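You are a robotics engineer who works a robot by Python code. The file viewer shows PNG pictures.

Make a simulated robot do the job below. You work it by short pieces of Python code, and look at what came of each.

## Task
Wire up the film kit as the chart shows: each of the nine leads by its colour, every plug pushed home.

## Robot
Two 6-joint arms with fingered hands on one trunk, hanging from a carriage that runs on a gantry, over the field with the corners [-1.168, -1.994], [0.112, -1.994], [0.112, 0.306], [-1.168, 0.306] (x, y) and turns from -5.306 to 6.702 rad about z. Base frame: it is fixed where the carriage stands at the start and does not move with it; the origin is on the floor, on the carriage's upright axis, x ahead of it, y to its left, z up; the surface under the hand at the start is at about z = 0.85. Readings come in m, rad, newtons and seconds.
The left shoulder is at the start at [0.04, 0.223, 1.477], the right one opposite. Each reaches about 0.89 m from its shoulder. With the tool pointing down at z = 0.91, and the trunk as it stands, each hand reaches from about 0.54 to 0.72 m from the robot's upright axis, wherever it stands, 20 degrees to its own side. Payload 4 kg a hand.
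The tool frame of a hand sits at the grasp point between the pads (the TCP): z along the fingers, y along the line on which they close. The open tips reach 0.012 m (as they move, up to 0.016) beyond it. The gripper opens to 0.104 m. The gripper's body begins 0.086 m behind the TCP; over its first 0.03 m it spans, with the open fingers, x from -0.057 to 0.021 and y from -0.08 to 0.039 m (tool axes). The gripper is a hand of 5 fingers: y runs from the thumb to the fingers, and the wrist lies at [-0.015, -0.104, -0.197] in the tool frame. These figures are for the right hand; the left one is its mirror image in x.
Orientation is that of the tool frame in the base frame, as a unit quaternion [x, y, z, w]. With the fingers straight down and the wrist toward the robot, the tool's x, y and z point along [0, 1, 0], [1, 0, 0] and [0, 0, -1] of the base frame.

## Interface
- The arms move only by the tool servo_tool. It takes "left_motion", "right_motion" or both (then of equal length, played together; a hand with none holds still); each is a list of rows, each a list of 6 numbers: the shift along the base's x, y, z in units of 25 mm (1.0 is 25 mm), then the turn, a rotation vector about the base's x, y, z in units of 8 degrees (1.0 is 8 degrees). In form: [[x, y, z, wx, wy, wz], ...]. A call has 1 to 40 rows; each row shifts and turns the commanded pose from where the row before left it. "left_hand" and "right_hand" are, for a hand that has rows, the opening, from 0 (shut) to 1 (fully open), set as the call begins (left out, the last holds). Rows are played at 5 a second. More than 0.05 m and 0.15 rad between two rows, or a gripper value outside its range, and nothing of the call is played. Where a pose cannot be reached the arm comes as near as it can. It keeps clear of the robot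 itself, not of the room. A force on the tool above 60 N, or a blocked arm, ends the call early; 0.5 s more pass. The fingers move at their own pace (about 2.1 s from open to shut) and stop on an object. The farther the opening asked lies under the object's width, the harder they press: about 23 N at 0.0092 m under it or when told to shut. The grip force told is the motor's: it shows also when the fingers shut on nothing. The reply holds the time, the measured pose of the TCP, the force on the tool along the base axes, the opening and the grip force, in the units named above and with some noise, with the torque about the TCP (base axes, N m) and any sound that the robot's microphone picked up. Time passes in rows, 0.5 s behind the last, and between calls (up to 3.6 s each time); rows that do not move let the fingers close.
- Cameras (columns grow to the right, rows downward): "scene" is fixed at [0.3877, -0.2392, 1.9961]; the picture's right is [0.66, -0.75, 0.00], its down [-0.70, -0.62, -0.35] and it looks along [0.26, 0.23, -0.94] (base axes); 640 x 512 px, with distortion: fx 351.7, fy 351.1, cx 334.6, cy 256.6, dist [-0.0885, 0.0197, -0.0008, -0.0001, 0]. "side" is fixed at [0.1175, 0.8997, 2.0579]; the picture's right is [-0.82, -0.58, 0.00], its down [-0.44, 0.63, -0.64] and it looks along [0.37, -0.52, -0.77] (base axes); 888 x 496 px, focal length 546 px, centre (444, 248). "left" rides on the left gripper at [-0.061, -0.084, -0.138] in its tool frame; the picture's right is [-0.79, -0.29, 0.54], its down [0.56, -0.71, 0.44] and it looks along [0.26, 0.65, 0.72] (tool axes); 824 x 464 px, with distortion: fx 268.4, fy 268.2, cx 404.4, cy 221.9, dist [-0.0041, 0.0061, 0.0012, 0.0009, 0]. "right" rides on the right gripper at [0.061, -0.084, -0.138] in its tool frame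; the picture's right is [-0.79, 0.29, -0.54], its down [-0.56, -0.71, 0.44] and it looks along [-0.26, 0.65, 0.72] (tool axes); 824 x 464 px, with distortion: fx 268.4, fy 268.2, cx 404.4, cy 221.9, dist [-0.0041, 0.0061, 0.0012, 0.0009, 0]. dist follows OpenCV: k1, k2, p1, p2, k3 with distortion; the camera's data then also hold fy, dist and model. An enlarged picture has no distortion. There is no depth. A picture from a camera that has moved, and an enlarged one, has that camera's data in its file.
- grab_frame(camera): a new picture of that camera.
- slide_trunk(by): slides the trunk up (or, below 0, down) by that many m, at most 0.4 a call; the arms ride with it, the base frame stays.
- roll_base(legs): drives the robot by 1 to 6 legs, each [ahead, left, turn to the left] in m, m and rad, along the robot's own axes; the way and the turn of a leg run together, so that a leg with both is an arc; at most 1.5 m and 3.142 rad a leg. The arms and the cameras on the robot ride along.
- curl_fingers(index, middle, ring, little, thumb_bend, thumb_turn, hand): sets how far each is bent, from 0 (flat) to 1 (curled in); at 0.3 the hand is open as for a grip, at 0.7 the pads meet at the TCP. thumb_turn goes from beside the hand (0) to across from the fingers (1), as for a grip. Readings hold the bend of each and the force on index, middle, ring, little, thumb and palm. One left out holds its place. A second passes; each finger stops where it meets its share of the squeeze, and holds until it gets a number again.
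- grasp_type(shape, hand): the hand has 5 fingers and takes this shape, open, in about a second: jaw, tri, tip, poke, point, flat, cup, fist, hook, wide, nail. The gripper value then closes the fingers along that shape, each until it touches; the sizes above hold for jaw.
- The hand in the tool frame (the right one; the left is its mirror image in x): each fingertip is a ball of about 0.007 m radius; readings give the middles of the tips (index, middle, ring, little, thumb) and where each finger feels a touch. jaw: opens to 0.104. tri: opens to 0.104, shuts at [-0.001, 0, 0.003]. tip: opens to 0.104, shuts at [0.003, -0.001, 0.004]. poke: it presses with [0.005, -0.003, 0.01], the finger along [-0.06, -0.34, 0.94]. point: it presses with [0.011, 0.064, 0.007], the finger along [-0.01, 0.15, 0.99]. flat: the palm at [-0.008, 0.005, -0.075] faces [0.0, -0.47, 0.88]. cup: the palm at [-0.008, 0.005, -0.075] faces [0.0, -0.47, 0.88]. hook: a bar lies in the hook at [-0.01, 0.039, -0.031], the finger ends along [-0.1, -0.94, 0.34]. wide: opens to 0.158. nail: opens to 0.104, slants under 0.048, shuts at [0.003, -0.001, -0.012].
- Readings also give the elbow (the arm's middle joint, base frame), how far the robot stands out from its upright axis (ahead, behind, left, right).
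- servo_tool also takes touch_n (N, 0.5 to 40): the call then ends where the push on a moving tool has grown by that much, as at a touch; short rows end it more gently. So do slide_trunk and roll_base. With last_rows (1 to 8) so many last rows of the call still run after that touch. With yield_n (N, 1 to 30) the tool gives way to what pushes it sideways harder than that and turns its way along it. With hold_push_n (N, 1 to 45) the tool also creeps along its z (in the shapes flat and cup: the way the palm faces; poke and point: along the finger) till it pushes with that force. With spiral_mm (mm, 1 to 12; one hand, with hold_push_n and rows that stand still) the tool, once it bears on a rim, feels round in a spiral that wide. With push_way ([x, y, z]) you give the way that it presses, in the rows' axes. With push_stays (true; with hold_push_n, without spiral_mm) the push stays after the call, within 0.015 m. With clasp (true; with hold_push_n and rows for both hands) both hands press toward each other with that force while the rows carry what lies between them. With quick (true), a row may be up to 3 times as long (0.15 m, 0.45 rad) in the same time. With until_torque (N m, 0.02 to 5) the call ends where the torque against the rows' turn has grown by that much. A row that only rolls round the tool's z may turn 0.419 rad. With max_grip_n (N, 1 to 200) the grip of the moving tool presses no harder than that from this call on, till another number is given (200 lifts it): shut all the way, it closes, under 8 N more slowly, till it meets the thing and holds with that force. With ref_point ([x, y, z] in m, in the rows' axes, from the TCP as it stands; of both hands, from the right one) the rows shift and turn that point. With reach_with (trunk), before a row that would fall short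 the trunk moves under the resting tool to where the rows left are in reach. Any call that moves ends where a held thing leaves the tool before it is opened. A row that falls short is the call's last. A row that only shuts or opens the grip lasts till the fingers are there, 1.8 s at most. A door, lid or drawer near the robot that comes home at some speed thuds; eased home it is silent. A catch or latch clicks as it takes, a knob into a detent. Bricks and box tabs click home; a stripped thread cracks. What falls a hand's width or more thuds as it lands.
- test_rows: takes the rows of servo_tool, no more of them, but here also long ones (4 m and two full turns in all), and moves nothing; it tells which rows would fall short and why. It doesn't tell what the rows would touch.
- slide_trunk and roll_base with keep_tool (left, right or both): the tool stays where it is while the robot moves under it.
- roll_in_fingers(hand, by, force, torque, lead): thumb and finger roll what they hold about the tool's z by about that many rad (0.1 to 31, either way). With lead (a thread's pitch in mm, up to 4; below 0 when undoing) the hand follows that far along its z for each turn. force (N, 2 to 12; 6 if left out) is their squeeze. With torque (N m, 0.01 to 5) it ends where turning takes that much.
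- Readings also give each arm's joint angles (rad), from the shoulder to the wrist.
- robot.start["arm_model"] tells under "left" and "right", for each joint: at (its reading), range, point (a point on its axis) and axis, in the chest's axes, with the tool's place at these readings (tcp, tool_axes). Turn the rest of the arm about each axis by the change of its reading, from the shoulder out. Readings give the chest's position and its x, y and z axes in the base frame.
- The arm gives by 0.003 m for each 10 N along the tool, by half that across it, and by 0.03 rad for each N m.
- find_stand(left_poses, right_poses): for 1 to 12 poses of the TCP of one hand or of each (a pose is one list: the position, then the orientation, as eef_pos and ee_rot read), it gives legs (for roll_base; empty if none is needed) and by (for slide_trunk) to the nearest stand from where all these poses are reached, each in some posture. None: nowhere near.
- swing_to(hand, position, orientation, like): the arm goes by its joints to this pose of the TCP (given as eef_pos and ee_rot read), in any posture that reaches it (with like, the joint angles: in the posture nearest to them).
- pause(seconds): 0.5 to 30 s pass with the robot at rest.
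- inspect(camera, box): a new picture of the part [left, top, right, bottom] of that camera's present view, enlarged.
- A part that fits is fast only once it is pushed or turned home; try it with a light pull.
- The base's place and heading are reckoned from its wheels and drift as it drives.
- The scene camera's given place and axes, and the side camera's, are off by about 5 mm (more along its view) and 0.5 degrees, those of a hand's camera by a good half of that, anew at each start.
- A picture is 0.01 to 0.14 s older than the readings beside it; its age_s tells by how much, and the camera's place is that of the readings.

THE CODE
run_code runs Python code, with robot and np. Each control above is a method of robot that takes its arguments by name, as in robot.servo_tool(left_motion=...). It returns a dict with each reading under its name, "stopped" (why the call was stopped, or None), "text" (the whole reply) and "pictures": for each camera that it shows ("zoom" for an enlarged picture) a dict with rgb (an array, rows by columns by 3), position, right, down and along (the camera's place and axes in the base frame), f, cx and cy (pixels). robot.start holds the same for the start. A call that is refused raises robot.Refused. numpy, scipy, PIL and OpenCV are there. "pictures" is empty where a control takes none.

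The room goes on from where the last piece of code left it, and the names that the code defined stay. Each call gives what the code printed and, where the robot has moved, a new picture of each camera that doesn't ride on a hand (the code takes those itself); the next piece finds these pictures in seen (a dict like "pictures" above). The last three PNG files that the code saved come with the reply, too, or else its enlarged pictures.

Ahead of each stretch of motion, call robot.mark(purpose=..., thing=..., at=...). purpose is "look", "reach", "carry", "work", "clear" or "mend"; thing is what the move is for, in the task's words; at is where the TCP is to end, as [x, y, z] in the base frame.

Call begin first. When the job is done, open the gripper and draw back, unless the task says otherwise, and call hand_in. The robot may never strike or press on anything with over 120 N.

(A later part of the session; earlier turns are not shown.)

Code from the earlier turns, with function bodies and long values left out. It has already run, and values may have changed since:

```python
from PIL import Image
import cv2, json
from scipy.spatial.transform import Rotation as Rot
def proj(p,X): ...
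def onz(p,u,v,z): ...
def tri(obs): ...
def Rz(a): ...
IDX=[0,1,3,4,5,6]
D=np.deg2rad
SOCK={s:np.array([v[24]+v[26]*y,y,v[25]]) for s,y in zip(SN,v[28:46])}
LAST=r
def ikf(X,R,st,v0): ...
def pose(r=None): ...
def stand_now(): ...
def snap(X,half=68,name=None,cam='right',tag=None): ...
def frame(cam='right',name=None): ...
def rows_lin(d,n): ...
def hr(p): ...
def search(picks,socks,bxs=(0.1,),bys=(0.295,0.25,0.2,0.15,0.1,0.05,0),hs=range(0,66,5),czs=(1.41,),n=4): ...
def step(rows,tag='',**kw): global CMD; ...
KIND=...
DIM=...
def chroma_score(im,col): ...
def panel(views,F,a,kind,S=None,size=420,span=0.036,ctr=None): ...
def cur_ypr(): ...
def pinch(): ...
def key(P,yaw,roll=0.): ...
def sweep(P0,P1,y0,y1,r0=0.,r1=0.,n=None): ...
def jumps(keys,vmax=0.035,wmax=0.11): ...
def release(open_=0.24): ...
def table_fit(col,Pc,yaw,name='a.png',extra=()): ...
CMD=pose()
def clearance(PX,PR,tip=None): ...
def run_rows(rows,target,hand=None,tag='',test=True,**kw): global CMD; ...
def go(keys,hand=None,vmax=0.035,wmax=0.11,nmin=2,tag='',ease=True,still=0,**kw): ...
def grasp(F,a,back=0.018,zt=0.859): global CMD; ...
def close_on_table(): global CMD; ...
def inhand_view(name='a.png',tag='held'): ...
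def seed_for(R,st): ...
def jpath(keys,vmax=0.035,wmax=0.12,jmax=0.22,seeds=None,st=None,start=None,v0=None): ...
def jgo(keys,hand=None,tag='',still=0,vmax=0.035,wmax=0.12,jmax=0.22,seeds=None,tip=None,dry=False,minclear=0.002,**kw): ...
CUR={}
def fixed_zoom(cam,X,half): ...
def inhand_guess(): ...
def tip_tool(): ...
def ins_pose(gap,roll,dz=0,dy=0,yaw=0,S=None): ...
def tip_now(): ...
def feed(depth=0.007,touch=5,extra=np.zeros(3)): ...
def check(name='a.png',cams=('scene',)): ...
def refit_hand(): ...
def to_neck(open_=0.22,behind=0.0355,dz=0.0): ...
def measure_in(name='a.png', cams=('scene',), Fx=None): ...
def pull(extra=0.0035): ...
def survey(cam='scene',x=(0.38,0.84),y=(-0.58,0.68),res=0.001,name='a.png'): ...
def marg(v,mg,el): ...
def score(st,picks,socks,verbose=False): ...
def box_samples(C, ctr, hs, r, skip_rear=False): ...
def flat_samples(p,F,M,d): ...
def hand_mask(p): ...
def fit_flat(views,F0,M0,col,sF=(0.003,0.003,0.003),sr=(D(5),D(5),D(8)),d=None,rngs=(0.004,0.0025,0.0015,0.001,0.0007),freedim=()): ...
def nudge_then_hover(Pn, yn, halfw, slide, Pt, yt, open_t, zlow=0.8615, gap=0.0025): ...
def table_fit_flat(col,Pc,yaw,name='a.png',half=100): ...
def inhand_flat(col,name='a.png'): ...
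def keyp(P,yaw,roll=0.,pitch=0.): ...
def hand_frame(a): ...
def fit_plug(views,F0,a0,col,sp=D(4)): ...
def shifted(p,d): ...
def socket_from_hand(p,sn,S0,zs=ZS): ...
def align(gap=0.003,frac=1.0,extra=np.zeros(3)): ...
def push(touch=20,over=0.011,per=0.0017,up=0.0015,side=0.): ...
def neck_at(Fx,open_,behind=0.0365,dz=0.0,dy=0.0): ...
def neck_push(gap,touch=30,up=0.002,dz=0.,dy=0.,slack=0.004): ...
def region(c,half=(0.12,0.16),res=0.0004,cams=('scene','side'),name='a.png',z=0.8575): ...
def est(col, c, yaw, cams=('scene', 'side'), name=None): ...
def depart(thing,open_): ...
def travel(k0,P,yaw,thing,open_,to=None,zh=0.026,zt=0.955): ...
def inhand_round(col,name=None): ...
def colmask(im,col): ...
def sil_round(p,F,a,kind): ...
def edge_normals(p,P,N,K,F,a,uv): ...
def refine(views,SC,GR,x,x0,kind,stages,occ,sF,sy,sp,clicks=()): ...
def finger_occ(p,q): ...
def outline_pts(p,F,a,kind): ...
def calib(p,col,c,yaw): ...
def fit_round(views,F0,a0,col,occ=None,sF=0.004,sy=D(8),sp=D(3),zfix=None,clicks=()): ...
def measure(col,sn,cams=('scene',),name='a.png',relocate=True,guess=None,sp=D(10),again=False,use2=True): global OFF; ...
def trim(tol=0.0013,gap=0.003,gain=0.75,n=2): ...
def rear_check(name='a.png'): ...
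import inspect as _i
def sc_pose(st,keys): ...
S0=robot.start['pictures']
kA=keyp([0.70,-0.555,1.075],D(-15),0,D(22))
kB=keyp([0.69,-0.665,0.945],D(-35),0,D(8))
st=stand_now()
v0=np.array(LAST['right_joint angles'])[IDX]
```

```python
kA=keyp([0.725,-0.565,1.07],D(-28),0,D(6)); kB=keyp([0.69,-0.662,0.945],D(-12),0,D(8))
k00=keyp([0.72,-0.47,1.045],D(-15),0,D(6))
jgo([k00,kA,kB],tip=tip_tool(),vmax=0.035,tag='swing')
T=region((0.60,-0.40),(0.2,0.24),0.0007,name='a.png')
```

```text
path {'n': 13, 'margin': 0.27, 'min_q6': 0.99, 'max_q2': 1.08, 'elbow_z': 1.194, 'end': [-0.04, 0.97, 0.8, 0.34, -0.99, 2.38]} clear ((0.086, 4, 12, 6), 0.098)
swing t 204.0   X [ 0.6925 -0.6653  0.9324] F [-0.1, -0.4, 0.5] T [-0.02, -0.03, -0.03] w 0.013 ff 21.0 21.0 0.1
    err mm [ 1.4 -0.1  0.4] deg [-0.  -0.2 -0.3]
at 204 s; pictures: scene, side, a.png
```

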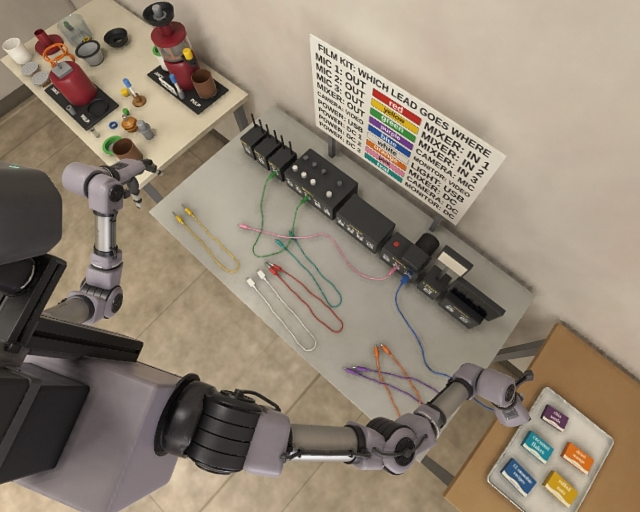

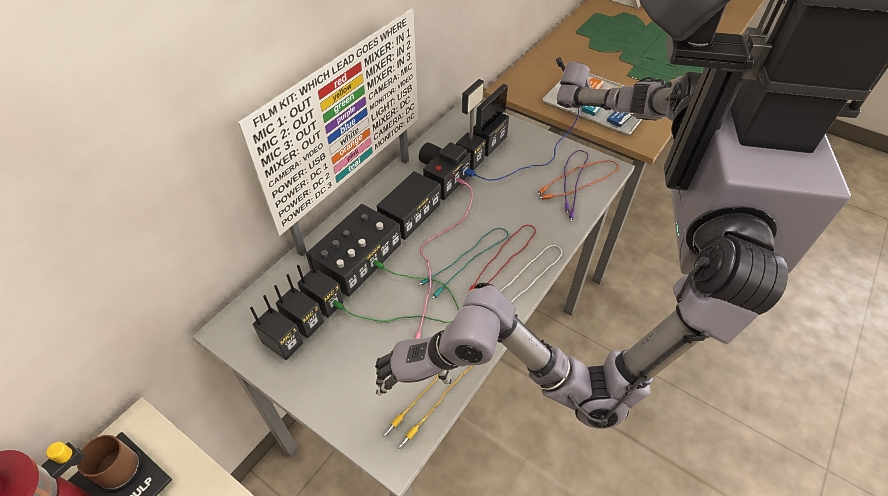

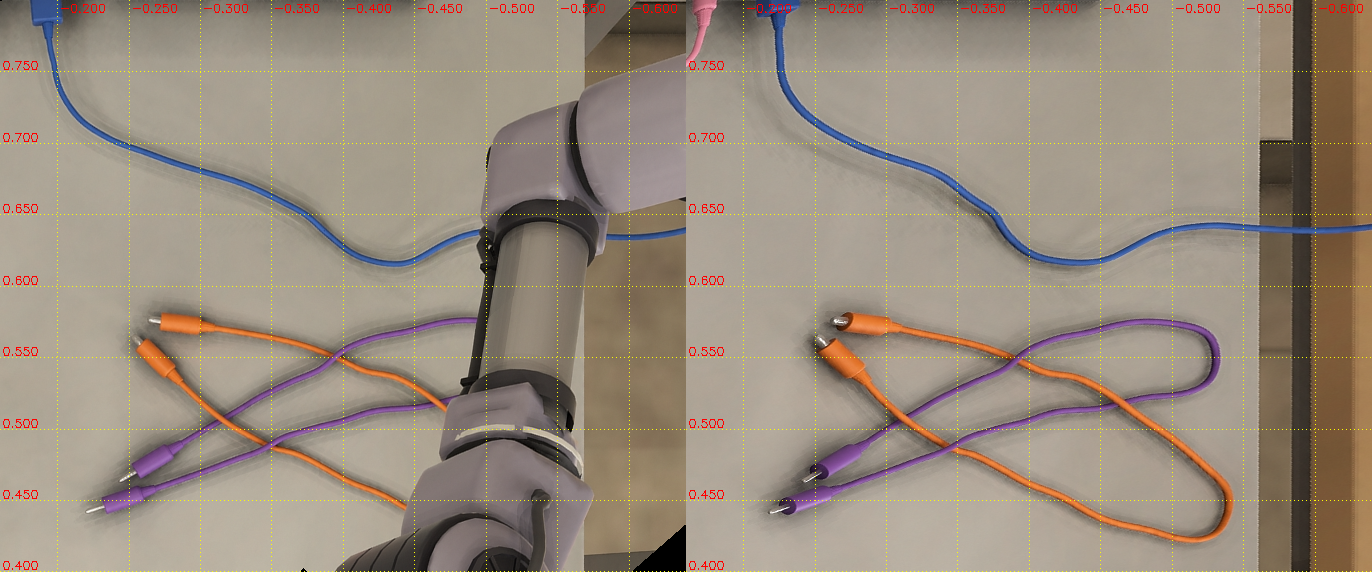

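```python
def ins_flat(gap,dz=0,dy=0,yaw=0):
    R=Rz(yaw)@CUR['M'].T; return CUR['S']+[-gap,dy,dz]-R@tip_tool(),R
kS=ins_flat(0.027,0.001); kM=ins_flat(0.05,0.018,-0.13,D(12))
jgo([kM,kS],tip=tip_tool(),vmax=0.03,still=1,tag='standoff')
F,a,S=measure('blue','MONVID',cams=('scene',),name='a.png')
T=region((0.60,-0.40),(0.2,0.24),0.0009,name='b.png')
```

```text
path {'n': 11, 'margin': 0.51, 'min_q6': 0.96, 'max_q2': 0.96, 'elbow_z': 1.124, 'end': [0.22, 0.53, 0.99, -0.22, -1.33, 2.48]} clear ((0.024, 11, 12, 0), 0.035)
standoff t 206.8   X [ 0.7502 -0.4211  0.8762] F [-0.9, 0.2, -1.0] T [0.01, 0.0, 0.03] w 0.0128 ff 20.9 21.0 0.1
    err mm [ 0.3 -0.9 -1.9] deg [ 0.  -0.1 -0.1]
   sockets seen [('MONVID', [0.5, -0.3])]
   hand only [-1.1 -1.8  1.5] [-26.8  -1.    0.2]
   roll 2.1
   tip-S [-27.1  -0.5   1.3] yaw,pitch [-1.1  1.8] [(100, 113), (60, 60)] F tool [17.5 -8.6 -2.7] a [ 0.834 -0.362  0.415] S [ 0.8031 -0.4188  0.886 ]
at 207 s; pictures: scene, side, a.png, b.png
```

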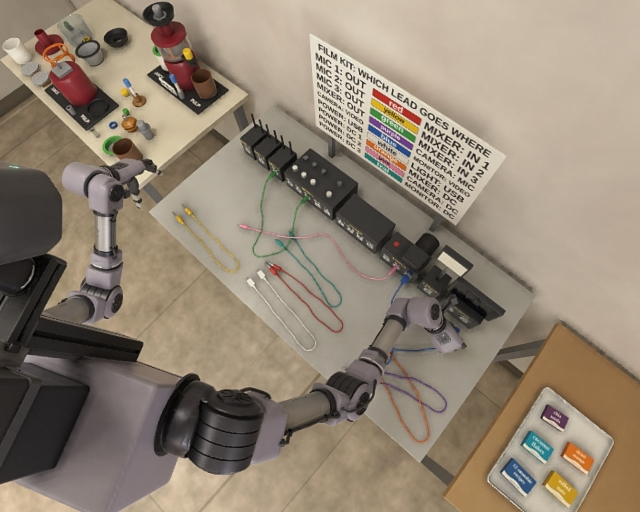

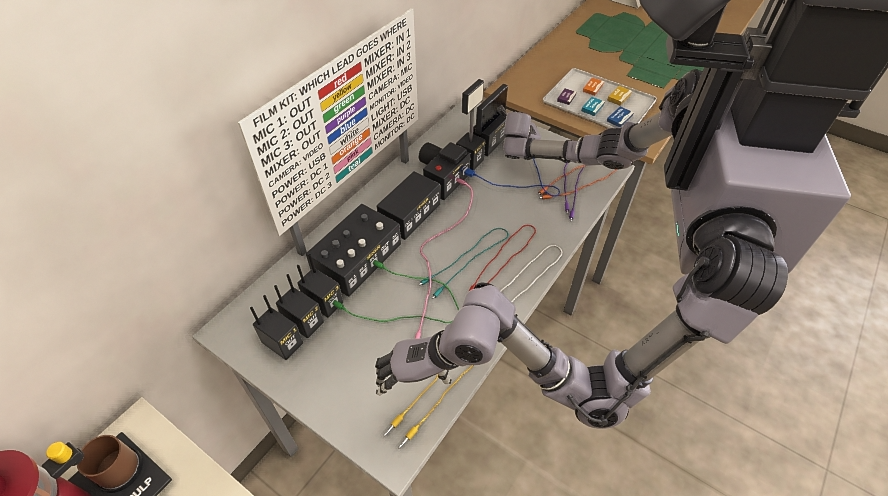

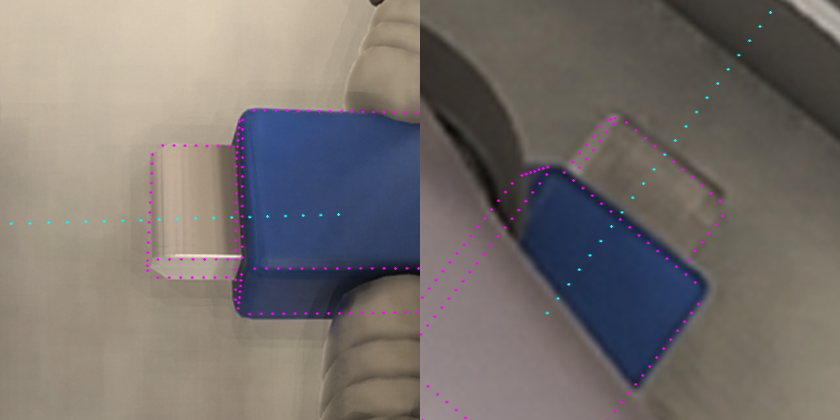

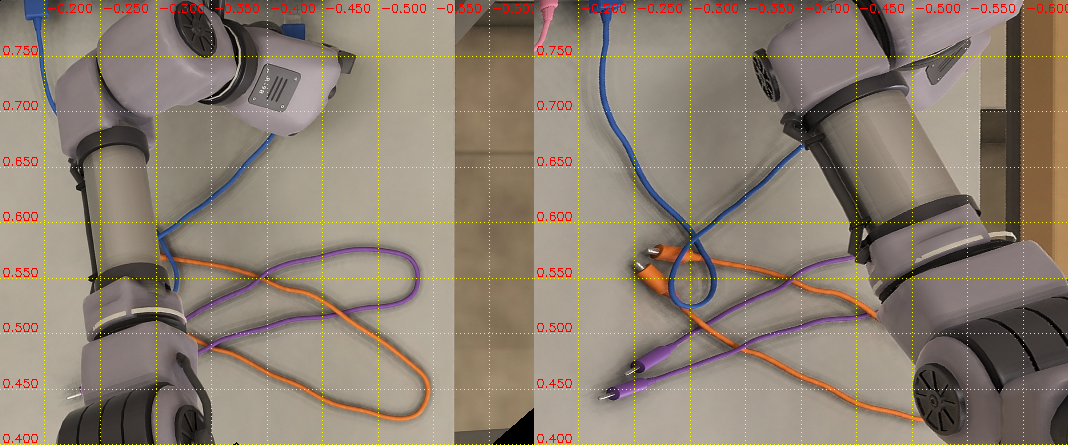

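```python
robot.mark(purpose='work',thing='blue plug into MONITOR VIDEO',at=[0.787,-0.42,0.877])
align(0.004); trim(tol=0.0009,gap=0.004)
e=feed(depth=0.005,touch=4); check('a.png')
```

```text
align t 208.3   X [ 0.7732 -0.4216  0.877 ] F [0.5, 0.2, -0.6] T [0.03, 0.01, -0.04] w 0.0128 ff 20.9 21.0 0.1
    err mm [ 0.4 -0.7  0.1] deg [0.3 0.1 0.1]
    tip-S by reading [-3.7 -0.1  1.1]
trim t 208.9   X [ 0.7732 -0.4208  0.8755] F [-0.8, 0.4, 0.7] T [-0.03, 0.02, 0.03] w 0.0128 ff 20.9 20.9 0.0
    tip-S by reading [-3.8  0.7 -0.3]
feed t 210.7 STOP stopped in row 6 (right hand): the force on the tool changed by as muc X [ 0.7776 -0.4203  0.8745] F [-2.5, -0.8, -0.3] T [-0.01, -0.04, 0.01] w 0.0129 ff 21.3 21.1 0.1
    tip-S by reading [ 0.7  1.2 -1.4]
at 211 s; pictures: scene, side, a.png
```

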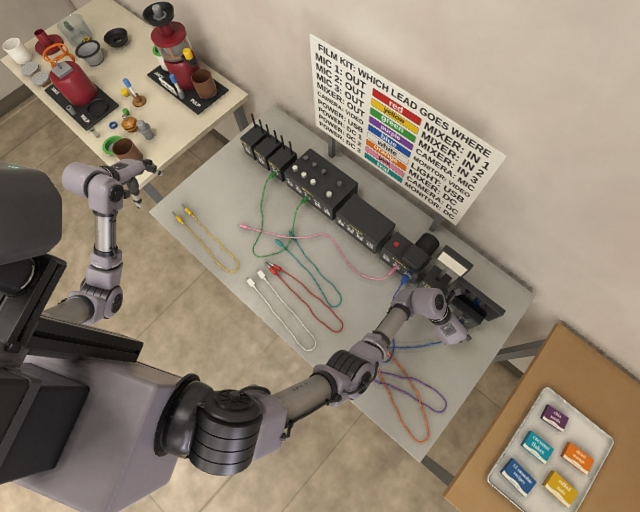

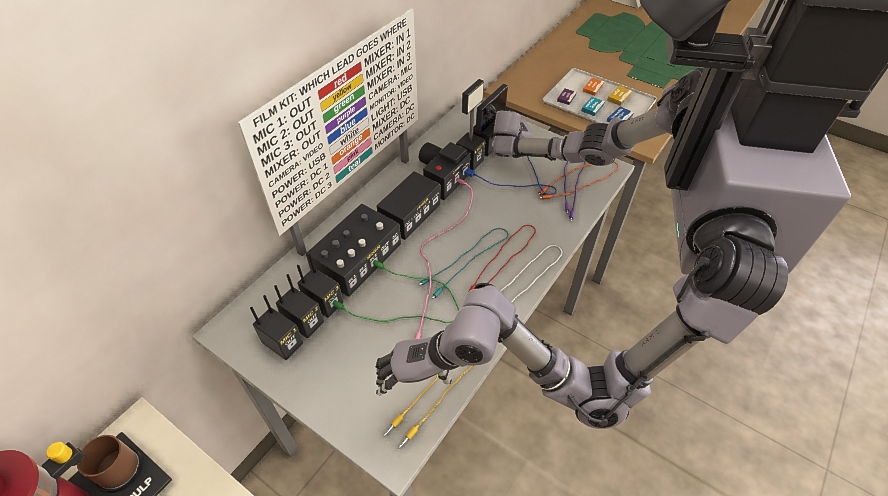

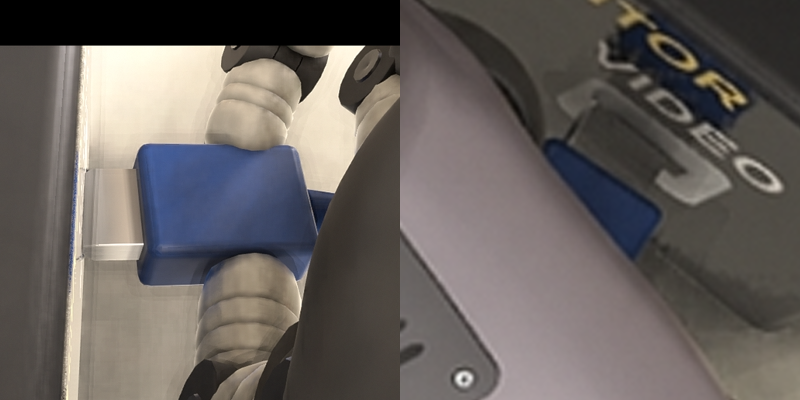

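```python
step([list(np.array([-0.0008,-0.0009,0.0013])/0.025)+[0,0,0],[0]*6],'shift'); print(np.round((tip_now()-CUR['S'])*1000,1))
e=tip_now()-CUR['S']
step(rows_lin([0.0065-e[0],0,0.0006],5),'feed',touch_n=4); print(np.round((tip_now()-CUR['S'])*1000,1)); check('a.png')
```

```text
shift t 211.1   X [ 0.7787 -0.4214  0.8781] F [-1.4, -0.7, -0.9] T [-0.04, 0.03, 0.01] w 0.0128 ff 21.1 21.5 0.1
[1.8 0.1 2.2]
feed t 212.8 STOP stopped in row 5 (right hand): the force on the tool changed by as muc X [ 0.7791 -0.4218  0.8769] F [-4.0, -0.3, -0.3] T [0.02, -0.03, 0.01] w 0.0127 ff 21.0 21.4 0.1
[ 2.2 -0.3  1. ]
at 213 s; pictures: scene, side, a.png
```

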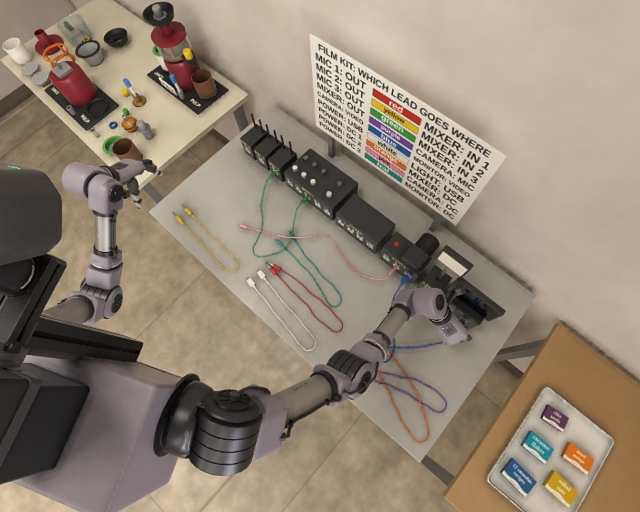

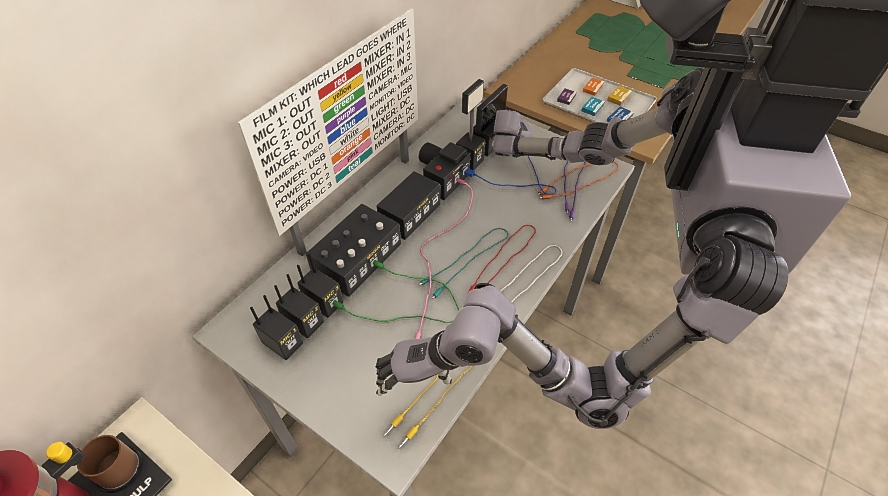

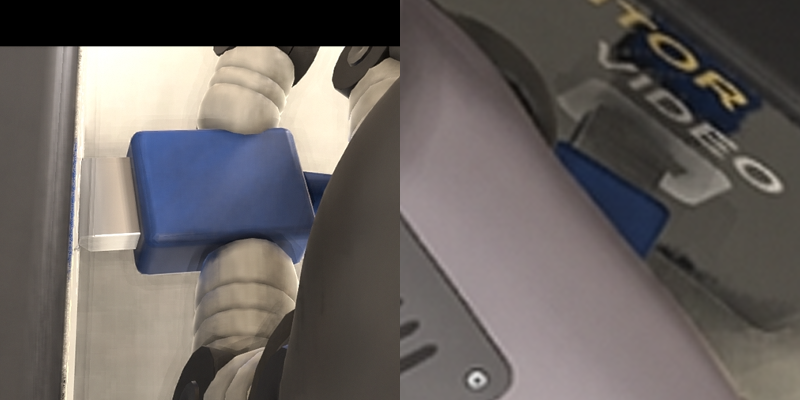

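```python
S=CUR['S']; frame(); A=hr(snap(S-[0.005,0,0],68,tag='mouth')); B=fixed_zoom('scene',SOCK['MONVID']-[0.004,0,0],54)
def zc(p,c,span,size=600):
    ppm=p['f']/np.linalg.norm(c-p['position']); sc=size/(2*span*ppm); u,v=proj(p,c)
    return cv2.warpAffine(p['rgb'],np.array([[sc,0,size/2-u*sc],[0,sc,size/2-v*sc]]),(size,size),flags=cv2.INTER_CUBIC)
b=zc(B,SOCK['MONVID']-[0.004,0,0],0.02); b=np.clip(b*1.7,0,255).astype(np.uint8)
Image.fromarray(np.hstack([zc(A,S-[0.005,0,0],0.018),b])).save('a.png')
X,R=pose(); F,M,info,_=fit_flat([A],X+R@CUR['F'],R@CUR['M'],'blue',rngs=(0.002,0.0013,0.0009,0.0007))
print(np.round((F+0.0096*M[:,0]-S)*1000,1),np.round(np.rad2deg(Rot.from_matrix(M).as_euler('ZYX')),1),info,A['position'])
```

```text
[ 0.7 -0.2 -1.2] [ 0.7  3.7 -1. ] [(84, 92)] [ 0.80128362 -0.34174047  1.02787301]
at 213 s; pictures: a.png
```

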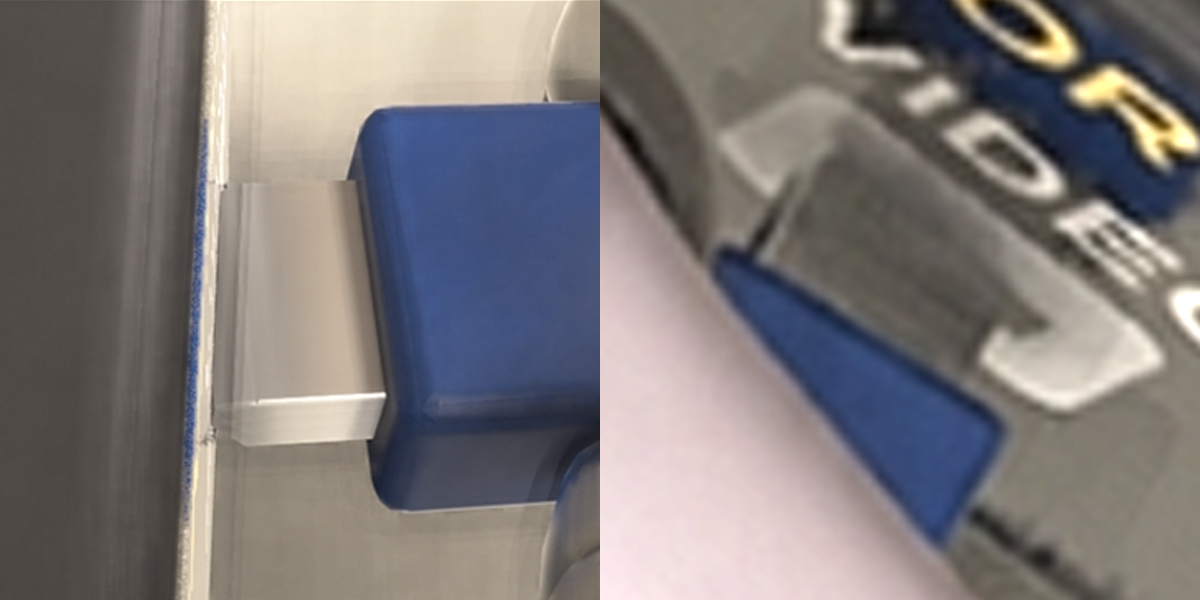

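```python
B0=CUR['views'][1]; B1=fixed_zoom('scene',SOCK['MONVID']-[0.004,0,0],54)
# same correction for both: take B0's pose, B1's own crop
B1a=dict(B1); 
for k in ('position','right','down','along'): B1a[k]=B0[k]
def ov(p,F,M,S,size=640,span=0.018):
    c=S-[0.003,0,0]; ppm=p['f']/np.linalg.norm(c-p['position']); sc=size/(2*span*ppm); u,v=proj(p,c); W=np.array([[sc,0,size/2-u*sc],[0,sc,size/2-v*sc]])
    im=np.clip(cv2.warpAffine(p['rgb'],W,(size,size),flags=cv2.INTER_CUBIC)*1.7,0,255).astype(np.uint8)
    t=np.linspace(-1,1,15)
    hole=np.r_[[S+[0,0.0072*x,0.00225*s] for x in t for s in(1,-1)],[S+[0,0.0072*s,0.00225*x] for x in t[::3] for s in(1,-1)]]
    for q in proj(p,hole)@W[:,:2].T+W[:,2]: cv2.circle(im,(int(q[0]),int(q[1])),1,(0,255,255),-1)
    if F is not None:
        P,E,N,K=flat_samples(p,F,M,DIM['hdmi'])
        for q in proj(p,F+P@M.T)@W[:,:2].T+W[:,2]: cv2.circle(im,(int(q[0]),int(q[1])),1,(255,0,255),-1)
    return im
Image.fromarray(np.hstack([ov(B0,None,None,S),ov(B1a,F,M,S)])).save('a.png')
A0=CUR['views'][0]
def ov2(p,S):
    im=ov(dict(p,rgb=(p['rgb']/1.7).astype(np.uint8)),None,None,S,size=500); return im
Image.fromarray(ov2(A0,S)).save('b.png')
```

```text
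at 213 s; pictures: a.png, b.png
```

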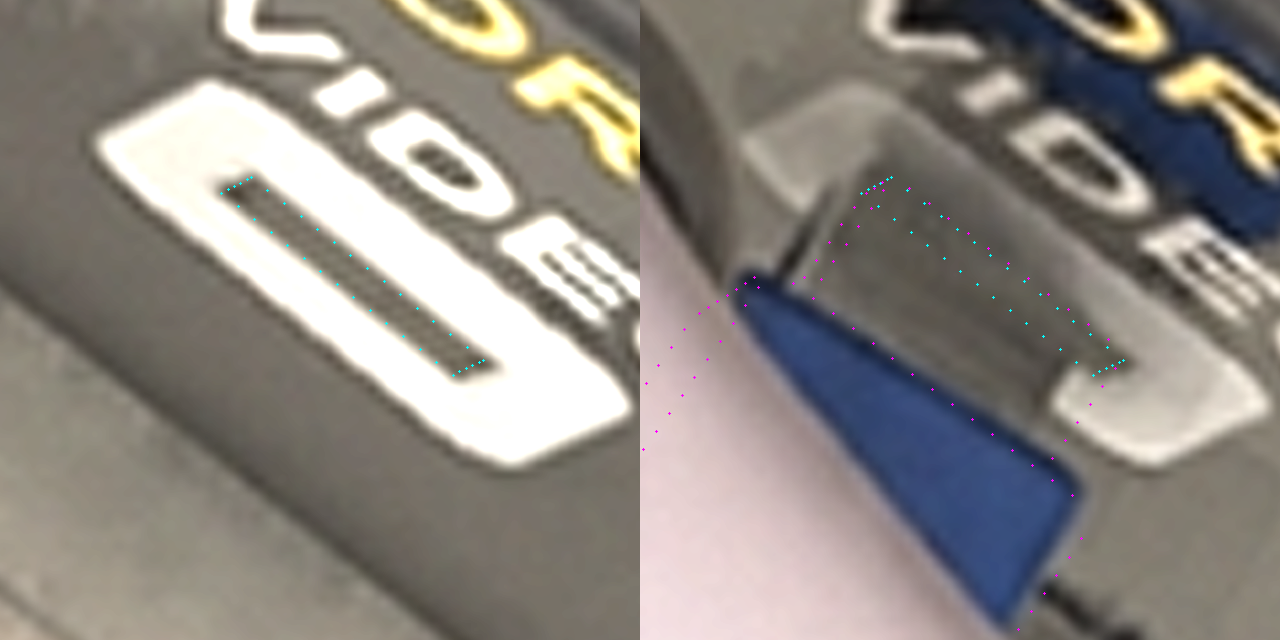

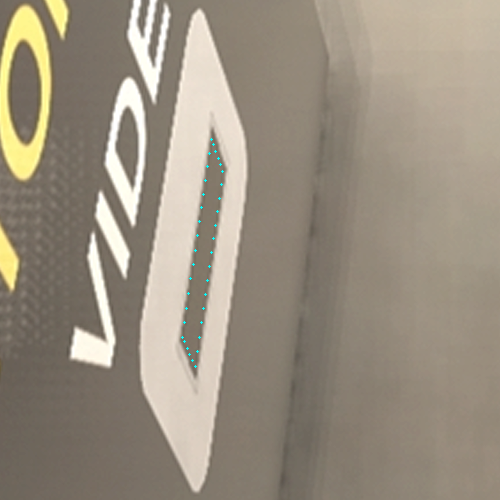

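```python
for dz in (0,0.002,-0.002):
    w=S-A['position']; w/=np.linalg.norm(w)
    F2,M2,info,_=fit_flat([A,B1a],F+w*dz/w[2],M,'blue',rngs=(0.002,0.0013,0.0009,0.0007))
    print(np.round((F2+0.0096*M2[:,0]-S)*1000,1),np.round(np.rad2deg(Rot.from_matrix(M2).as_euler('ZYX')),1),info)
def ov3(p,F,M,S,g=1.0): return ov(dict(p,rgb=(p['rgb']/g).astype(np.uint8)),F,M,S,size=600,span=0.02)
Image.fromarray(np.hstack([ov3(A,F2,M2,S,1.7),ov3(B1a,F2,M2,S)])).save('a.png')
```

```text
[0.7 1.3 0.9] [ 1.1  4.  -0.8] [(91, 98), (59, 61)]
[0.6 1.4 1. ] [ 1.4  3.7 -0.5] [(88, 95), (59, 61)]
[0.6 1.1 0.5] [ 1.3  3.6 -1.5] [(67, 75), (59, 60)]
at 213 s; pictures: a.png
```

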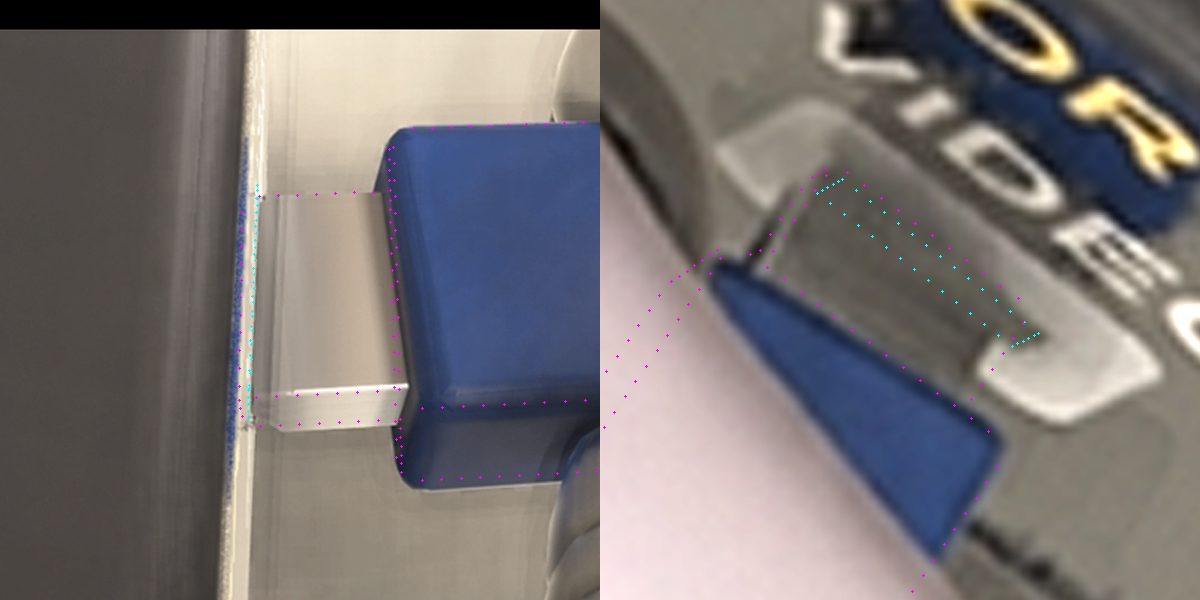

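```python
X,R=pose(); Ftip=S+np.array([0.0006,0.0014,0.001]); M2=Rot.from_euler('ZYX',[D(1.2),D(2.5),D(-0.3)]).as_matrix()
F2=Ftip-0.0096*M2[:,0]; CUR.update(F=R.T@(F2-X),M=R.T@M2,a=R.T@M2[:,0],up=R.T@M2[:,2]); print(np.round(CUR['F']*1000,1),np.round(CUR['a'],3))
Xt,Rt=ins_flat(0.003); Rb=CMD[1]@R.T
go([(X+[-0.003,0,0],CMD[1]),(Xt,Rb@Rt)],vmax=0.004,wmax=0.03,still=1,tag='ease',ease=False); print(np.round((tip_now()-S)*1000,1))
frame(); A=hr(snap(S-[0.012,0,0],80,tag='mouth')); B1=fixed_zoom('scene',SOCK['MONVID']-[0.004,0,0],54); B1a=dict(B1,**{k:B0[k] for k in ('position','right','down','along')})
X,R=pose(); F2,M2,info,_=fit_flat([A,B1a],X+R@CUR['F'],R@CUR['M'],'blue',rngs=(0.002,0.0013,0.0009,0.0007))
print(np.round((F2+0.0096*M2[:,0]-S)*1000,1),np.round(np.rad2deg(Rot.from_matrix(M2).as_euler('ZYX')),1),info)
Image.fromarray(np.hstack([ov3(A,F2,M2,S,1.7),ov3(B1a,F2,M2,S)])).save('a.png')
```

```text
[15.8 -9.4 -3.9] [ 0.81  -0.378  0.449]
ease t 213.9   X [ 0.7764 -0.4217  0.875 ] F [0.3, -0.1, 0.4] T [0.01, 0.01, -0.01] w 0.0127 ff 21.6 21.7 0.1
    err mm [0.5 0.9 0.2] deg [-0.2  0.2 -0. ]
[-2.4  1.   0.1]
[-1.3  0.2  0.3] [ 0.9 -2.6 -0.6] [(102, 111), (62, 64)]
at 214 s; pictures: scene, side, a.png
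```

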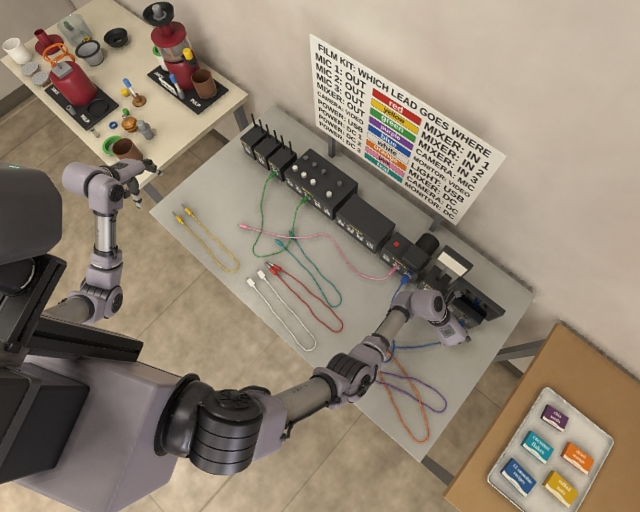

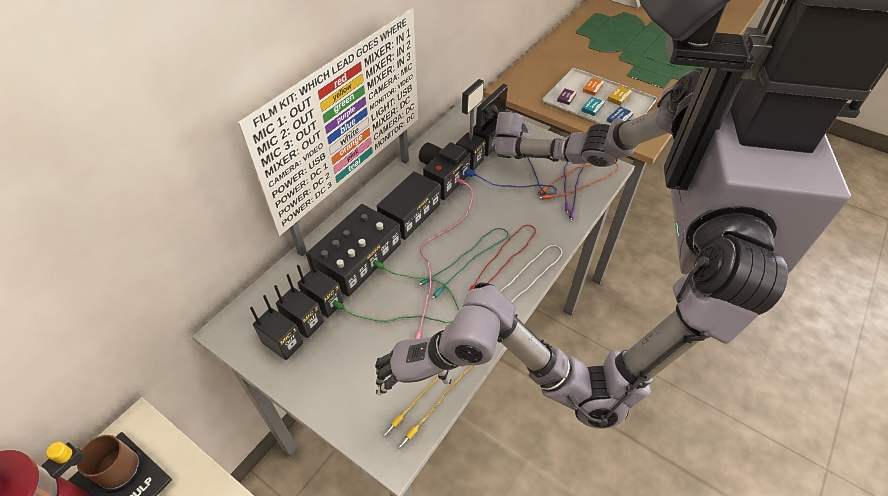

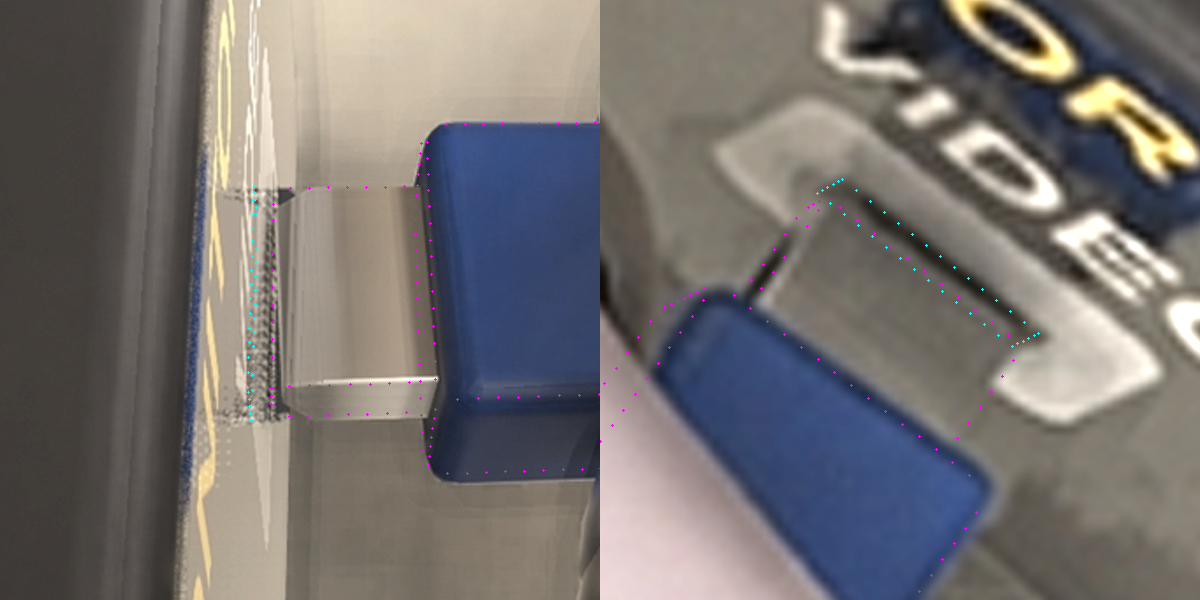

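```python
X,R=pose(); CUR.update(F=R.T@(F2-X),M=R.T@M2,a=R.T@M2[:,0],up=R.T@M2[:,2])
step(rows_lin([0.008,-0.0003,0.0003],7),'feed',touch_n=5); print(np.round((tip_now()-S)*1000,1))
def look_in(name='a.png'):
    global F2,M2
    frame(); A=hr(snap(S-[0.012,0,0],80,tag='mouth')); B1=fixed_zoom('scene',SOCK[CUR['sn']]-[0.004,0,0],54); B1a=dict(B1,**{k:B0[k] for k in ('position','right','down','along')})
    X,R=pose(); F2,M2,info,_=fit_flat([A,B1a],X+R@CUR['F'],R@CUR['M'],CUR['col'],rngs=(0.003,0.002,0.0013,0.0009,0.0007))
    print('   tip-S',np.round((F2+DIM[KIND[CUR['col']]]['lp']*M2[:,0]-S)*1000,1),np.round(np.rad2deg(Rot.from_matrix(M2).as_euler('ZYX')),1),info)
    Image.fromarray(np.hstack([ov3(A,F2,M2,S,1.7),ov3(B1a,F2,M2,S)])).save(name)
look_in()
```

```text
feed t 215.7 STOP stopped in row 7 (right hand): the force on the tool changed by as muc X [ 0.7794 -0.4226  0.873 ] F [-2.4, 0.1, 1.0] T [-0.02, -0.04, 0.02] w 0.0128 ff 21.7 21.6 0.1
[ 1.8 -0.7 -1.7]
   tip-S [ 1.4 -0.6 -0.1] [-0.3 -3.5 -1.9] [(98, 106), (77, 77)]
at 216 s; pictures: scene, side, a.png
```

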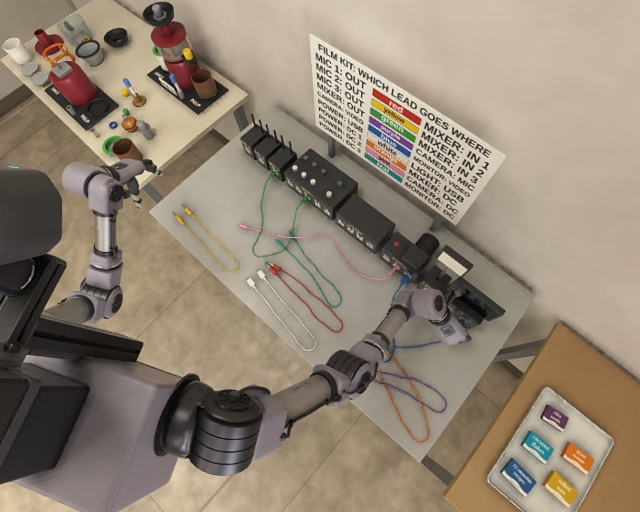

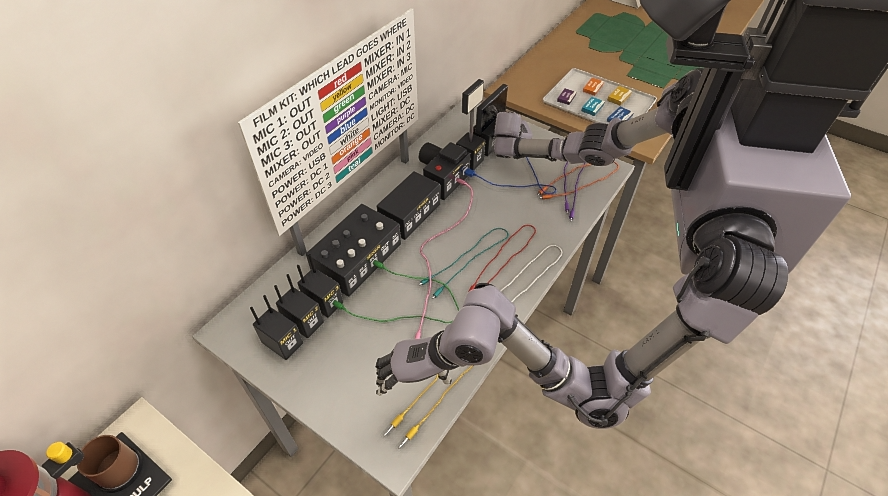

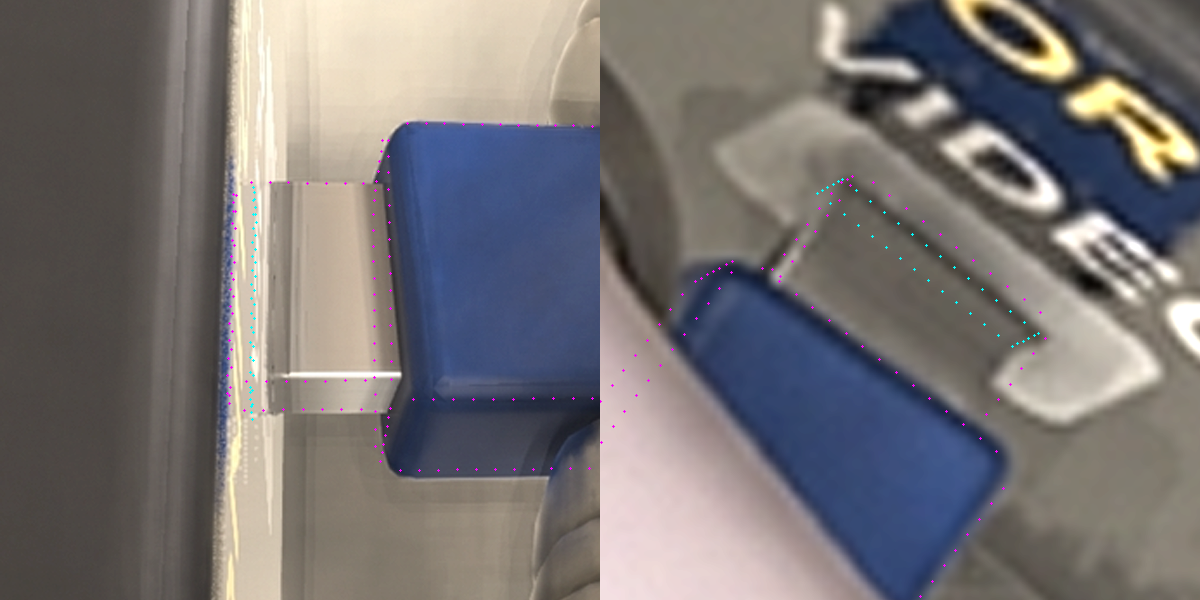

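```python
ok=push(touch=16,over=0.011,up=0.0035); look_in(); print(ok)
```

```text
push t 218.8 STOP stopped in row 12 (right hand): the force on the tool changed by as mu X [ 0.7881 -0.4229  0.8759] F [-8.2, 1.1, -0.2] T [0.01, -0.07, -0.03] w 0.013 ff 22.3 22.6 0.1
    ['heard: snap']
    tips z [0.8901 0.8867] [ 0.0073  0.0112 -0.0126] [-0.004  -0.0166 -0.0138] dist 0.03 gf 22.7
    short of home by reading -0.9 off axis [-1.   1.1]
   tip-S [7.7 0.1 3.2] [ 2.1 -4.4 -5.6] [(51, 53), (71, 72)]
True
at 219 s; pictures: scene, side, a.png
```

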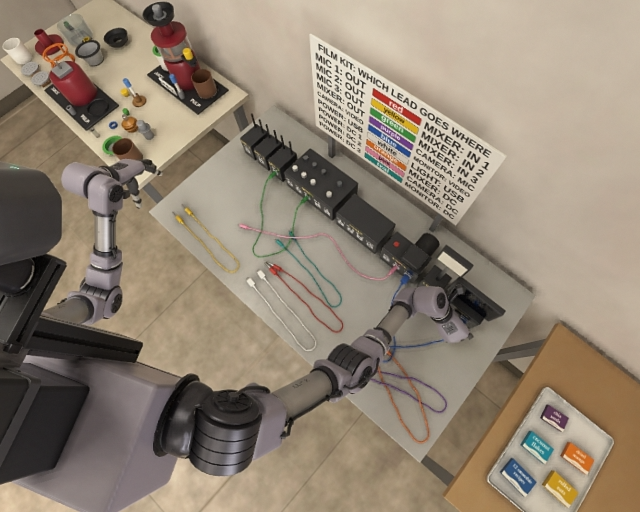

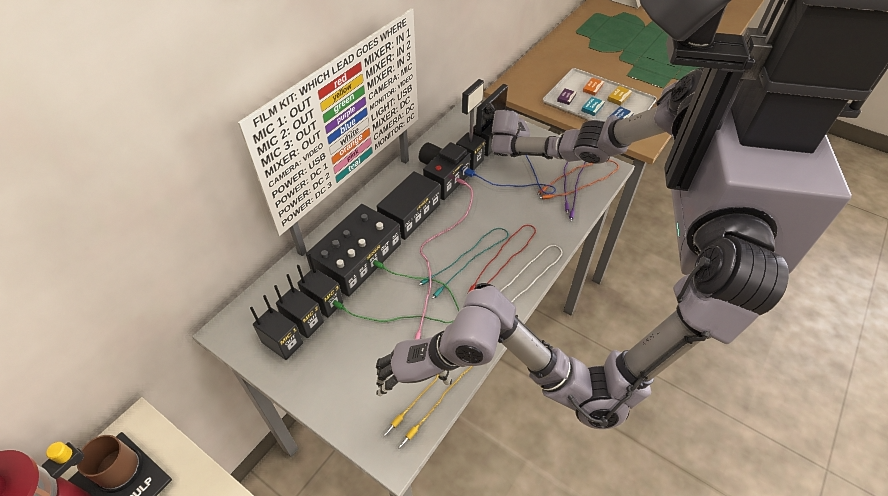

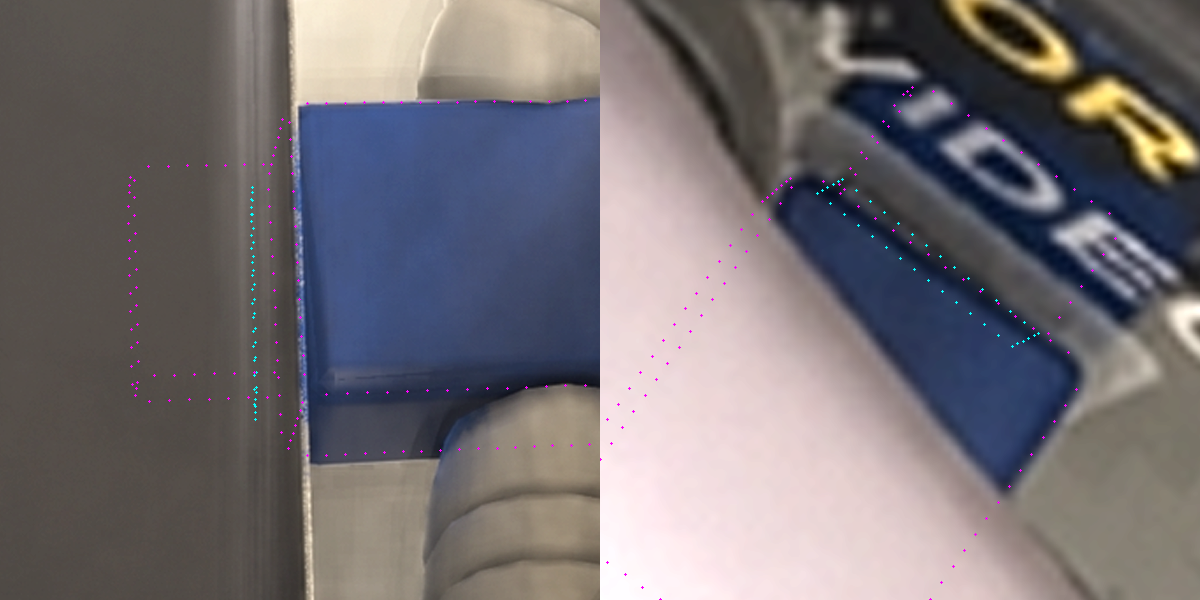

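```python
pull()
W1=est('white',[0.491,0.185],D(86),name='a.png'); W2=est('white',[0.447,0.191],D(86),name='b.png')
pk=[(0.491,0.181,86),(0.432,0.187,86)]
print(search(pk,[],bxs=(0.1,0.05,0,-0.05,-0.1,-0.15),bys=(0.2,0.1,0,-0.1,-0.2),hs=range(20,91,10),n=12))
print(search(pk,[('LUSB',0)],bxs=(0.1,0.05,0),bys=(0.2,0.1,0,-0.1),hs=range(20,91,10),n=5))
print(search([],[('LUSB',0)],bxs=(0.1,0.05),bys=(0.2,0.15,0.1,0.05,0,-0.05),hs=range(10,61,5),n=12))
```

```text
pull t 219.6   X [ 0.7876 -0.4235  0.8774] F [-2.7, 1.2, -2.0] T [-0.05, -0.01, 0.03] w 0.0125 ff 21.8 22.2 0.2
    moved [-0.5 -0.6  1.5]
  est white scene [0.4911 0.1853] 81.7 [(142, 142)]
  est white side [0.4915 0.1913] 92.5 [(38, 38)]
  est white scene [0.4478 0.1926] 81.6 [(110, 110)]
  est white side [0.4476 0.1952] 99.6 [(27, 28)]
[(0.64, (-0.15, 0, 70, 1.41)), (0.64, (-0.15, -0.1, 80, 1.41)), (0.61, (-0.15, -0.2, 90, 1.41)), (0.6, (-0.15, -0.2, 80, 1.41)), (0.58, (-0.1, -0.1, 80, 1.41)), (0.56, (-0.15, 0.1, 60, 1.41)), (0.54, (-0.1, -0.1, 90, 1.41)), (0.53, (-0.1, 0.1, 60, 1.41)), (0.53, (-0.1, 0, 70, 1.41)), (0.53, (-0.1, -0.2, 90, 1.41)), (0.52, (-0.1, 0, 80, 1.41)), (0.5, (-0.05, -0.1, 90, 1.41))]
[(-0.01, (0.1, 0.2, 70, 1.41)), (-0.01, (0.05, -0.1, 80, 1.41)), (-0.01, (0, 0.2, 40, 1.41)), (-0.01, (0, 0.2, 30, 1.41)), (-0.02, (0.1, -0.1, 80, 1.41))]
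[(0.52, (0.1, 0.15, 30, 1.41)), (0.45, (0.1, 0.2, 30, 1.41)), (0.45, (0.1, 0.1, 25, 1.41)), (0.44, (0.1, 0.15, 25, 1.41)), (0.43, (0.1, 0.1, 30, 1.41)), (0.41, (0.05, 0.05, 40, 1.41)), (0.4, (0.1, 0.1, 35, 1.41)), (0.4, (0.1, 0.05, 25, 1.41)), (0.39, (0.05, 0.05, 35, 1.41)), (0.38, (0.05, 0.1, 40, 1.41)), (0.37, (0.1, 0.05, 30, 1.41)), (0.37, (0.1, 0.05, 20, 1.41))]
at 220 s; pictures: scene, side, a.png, b.png
```

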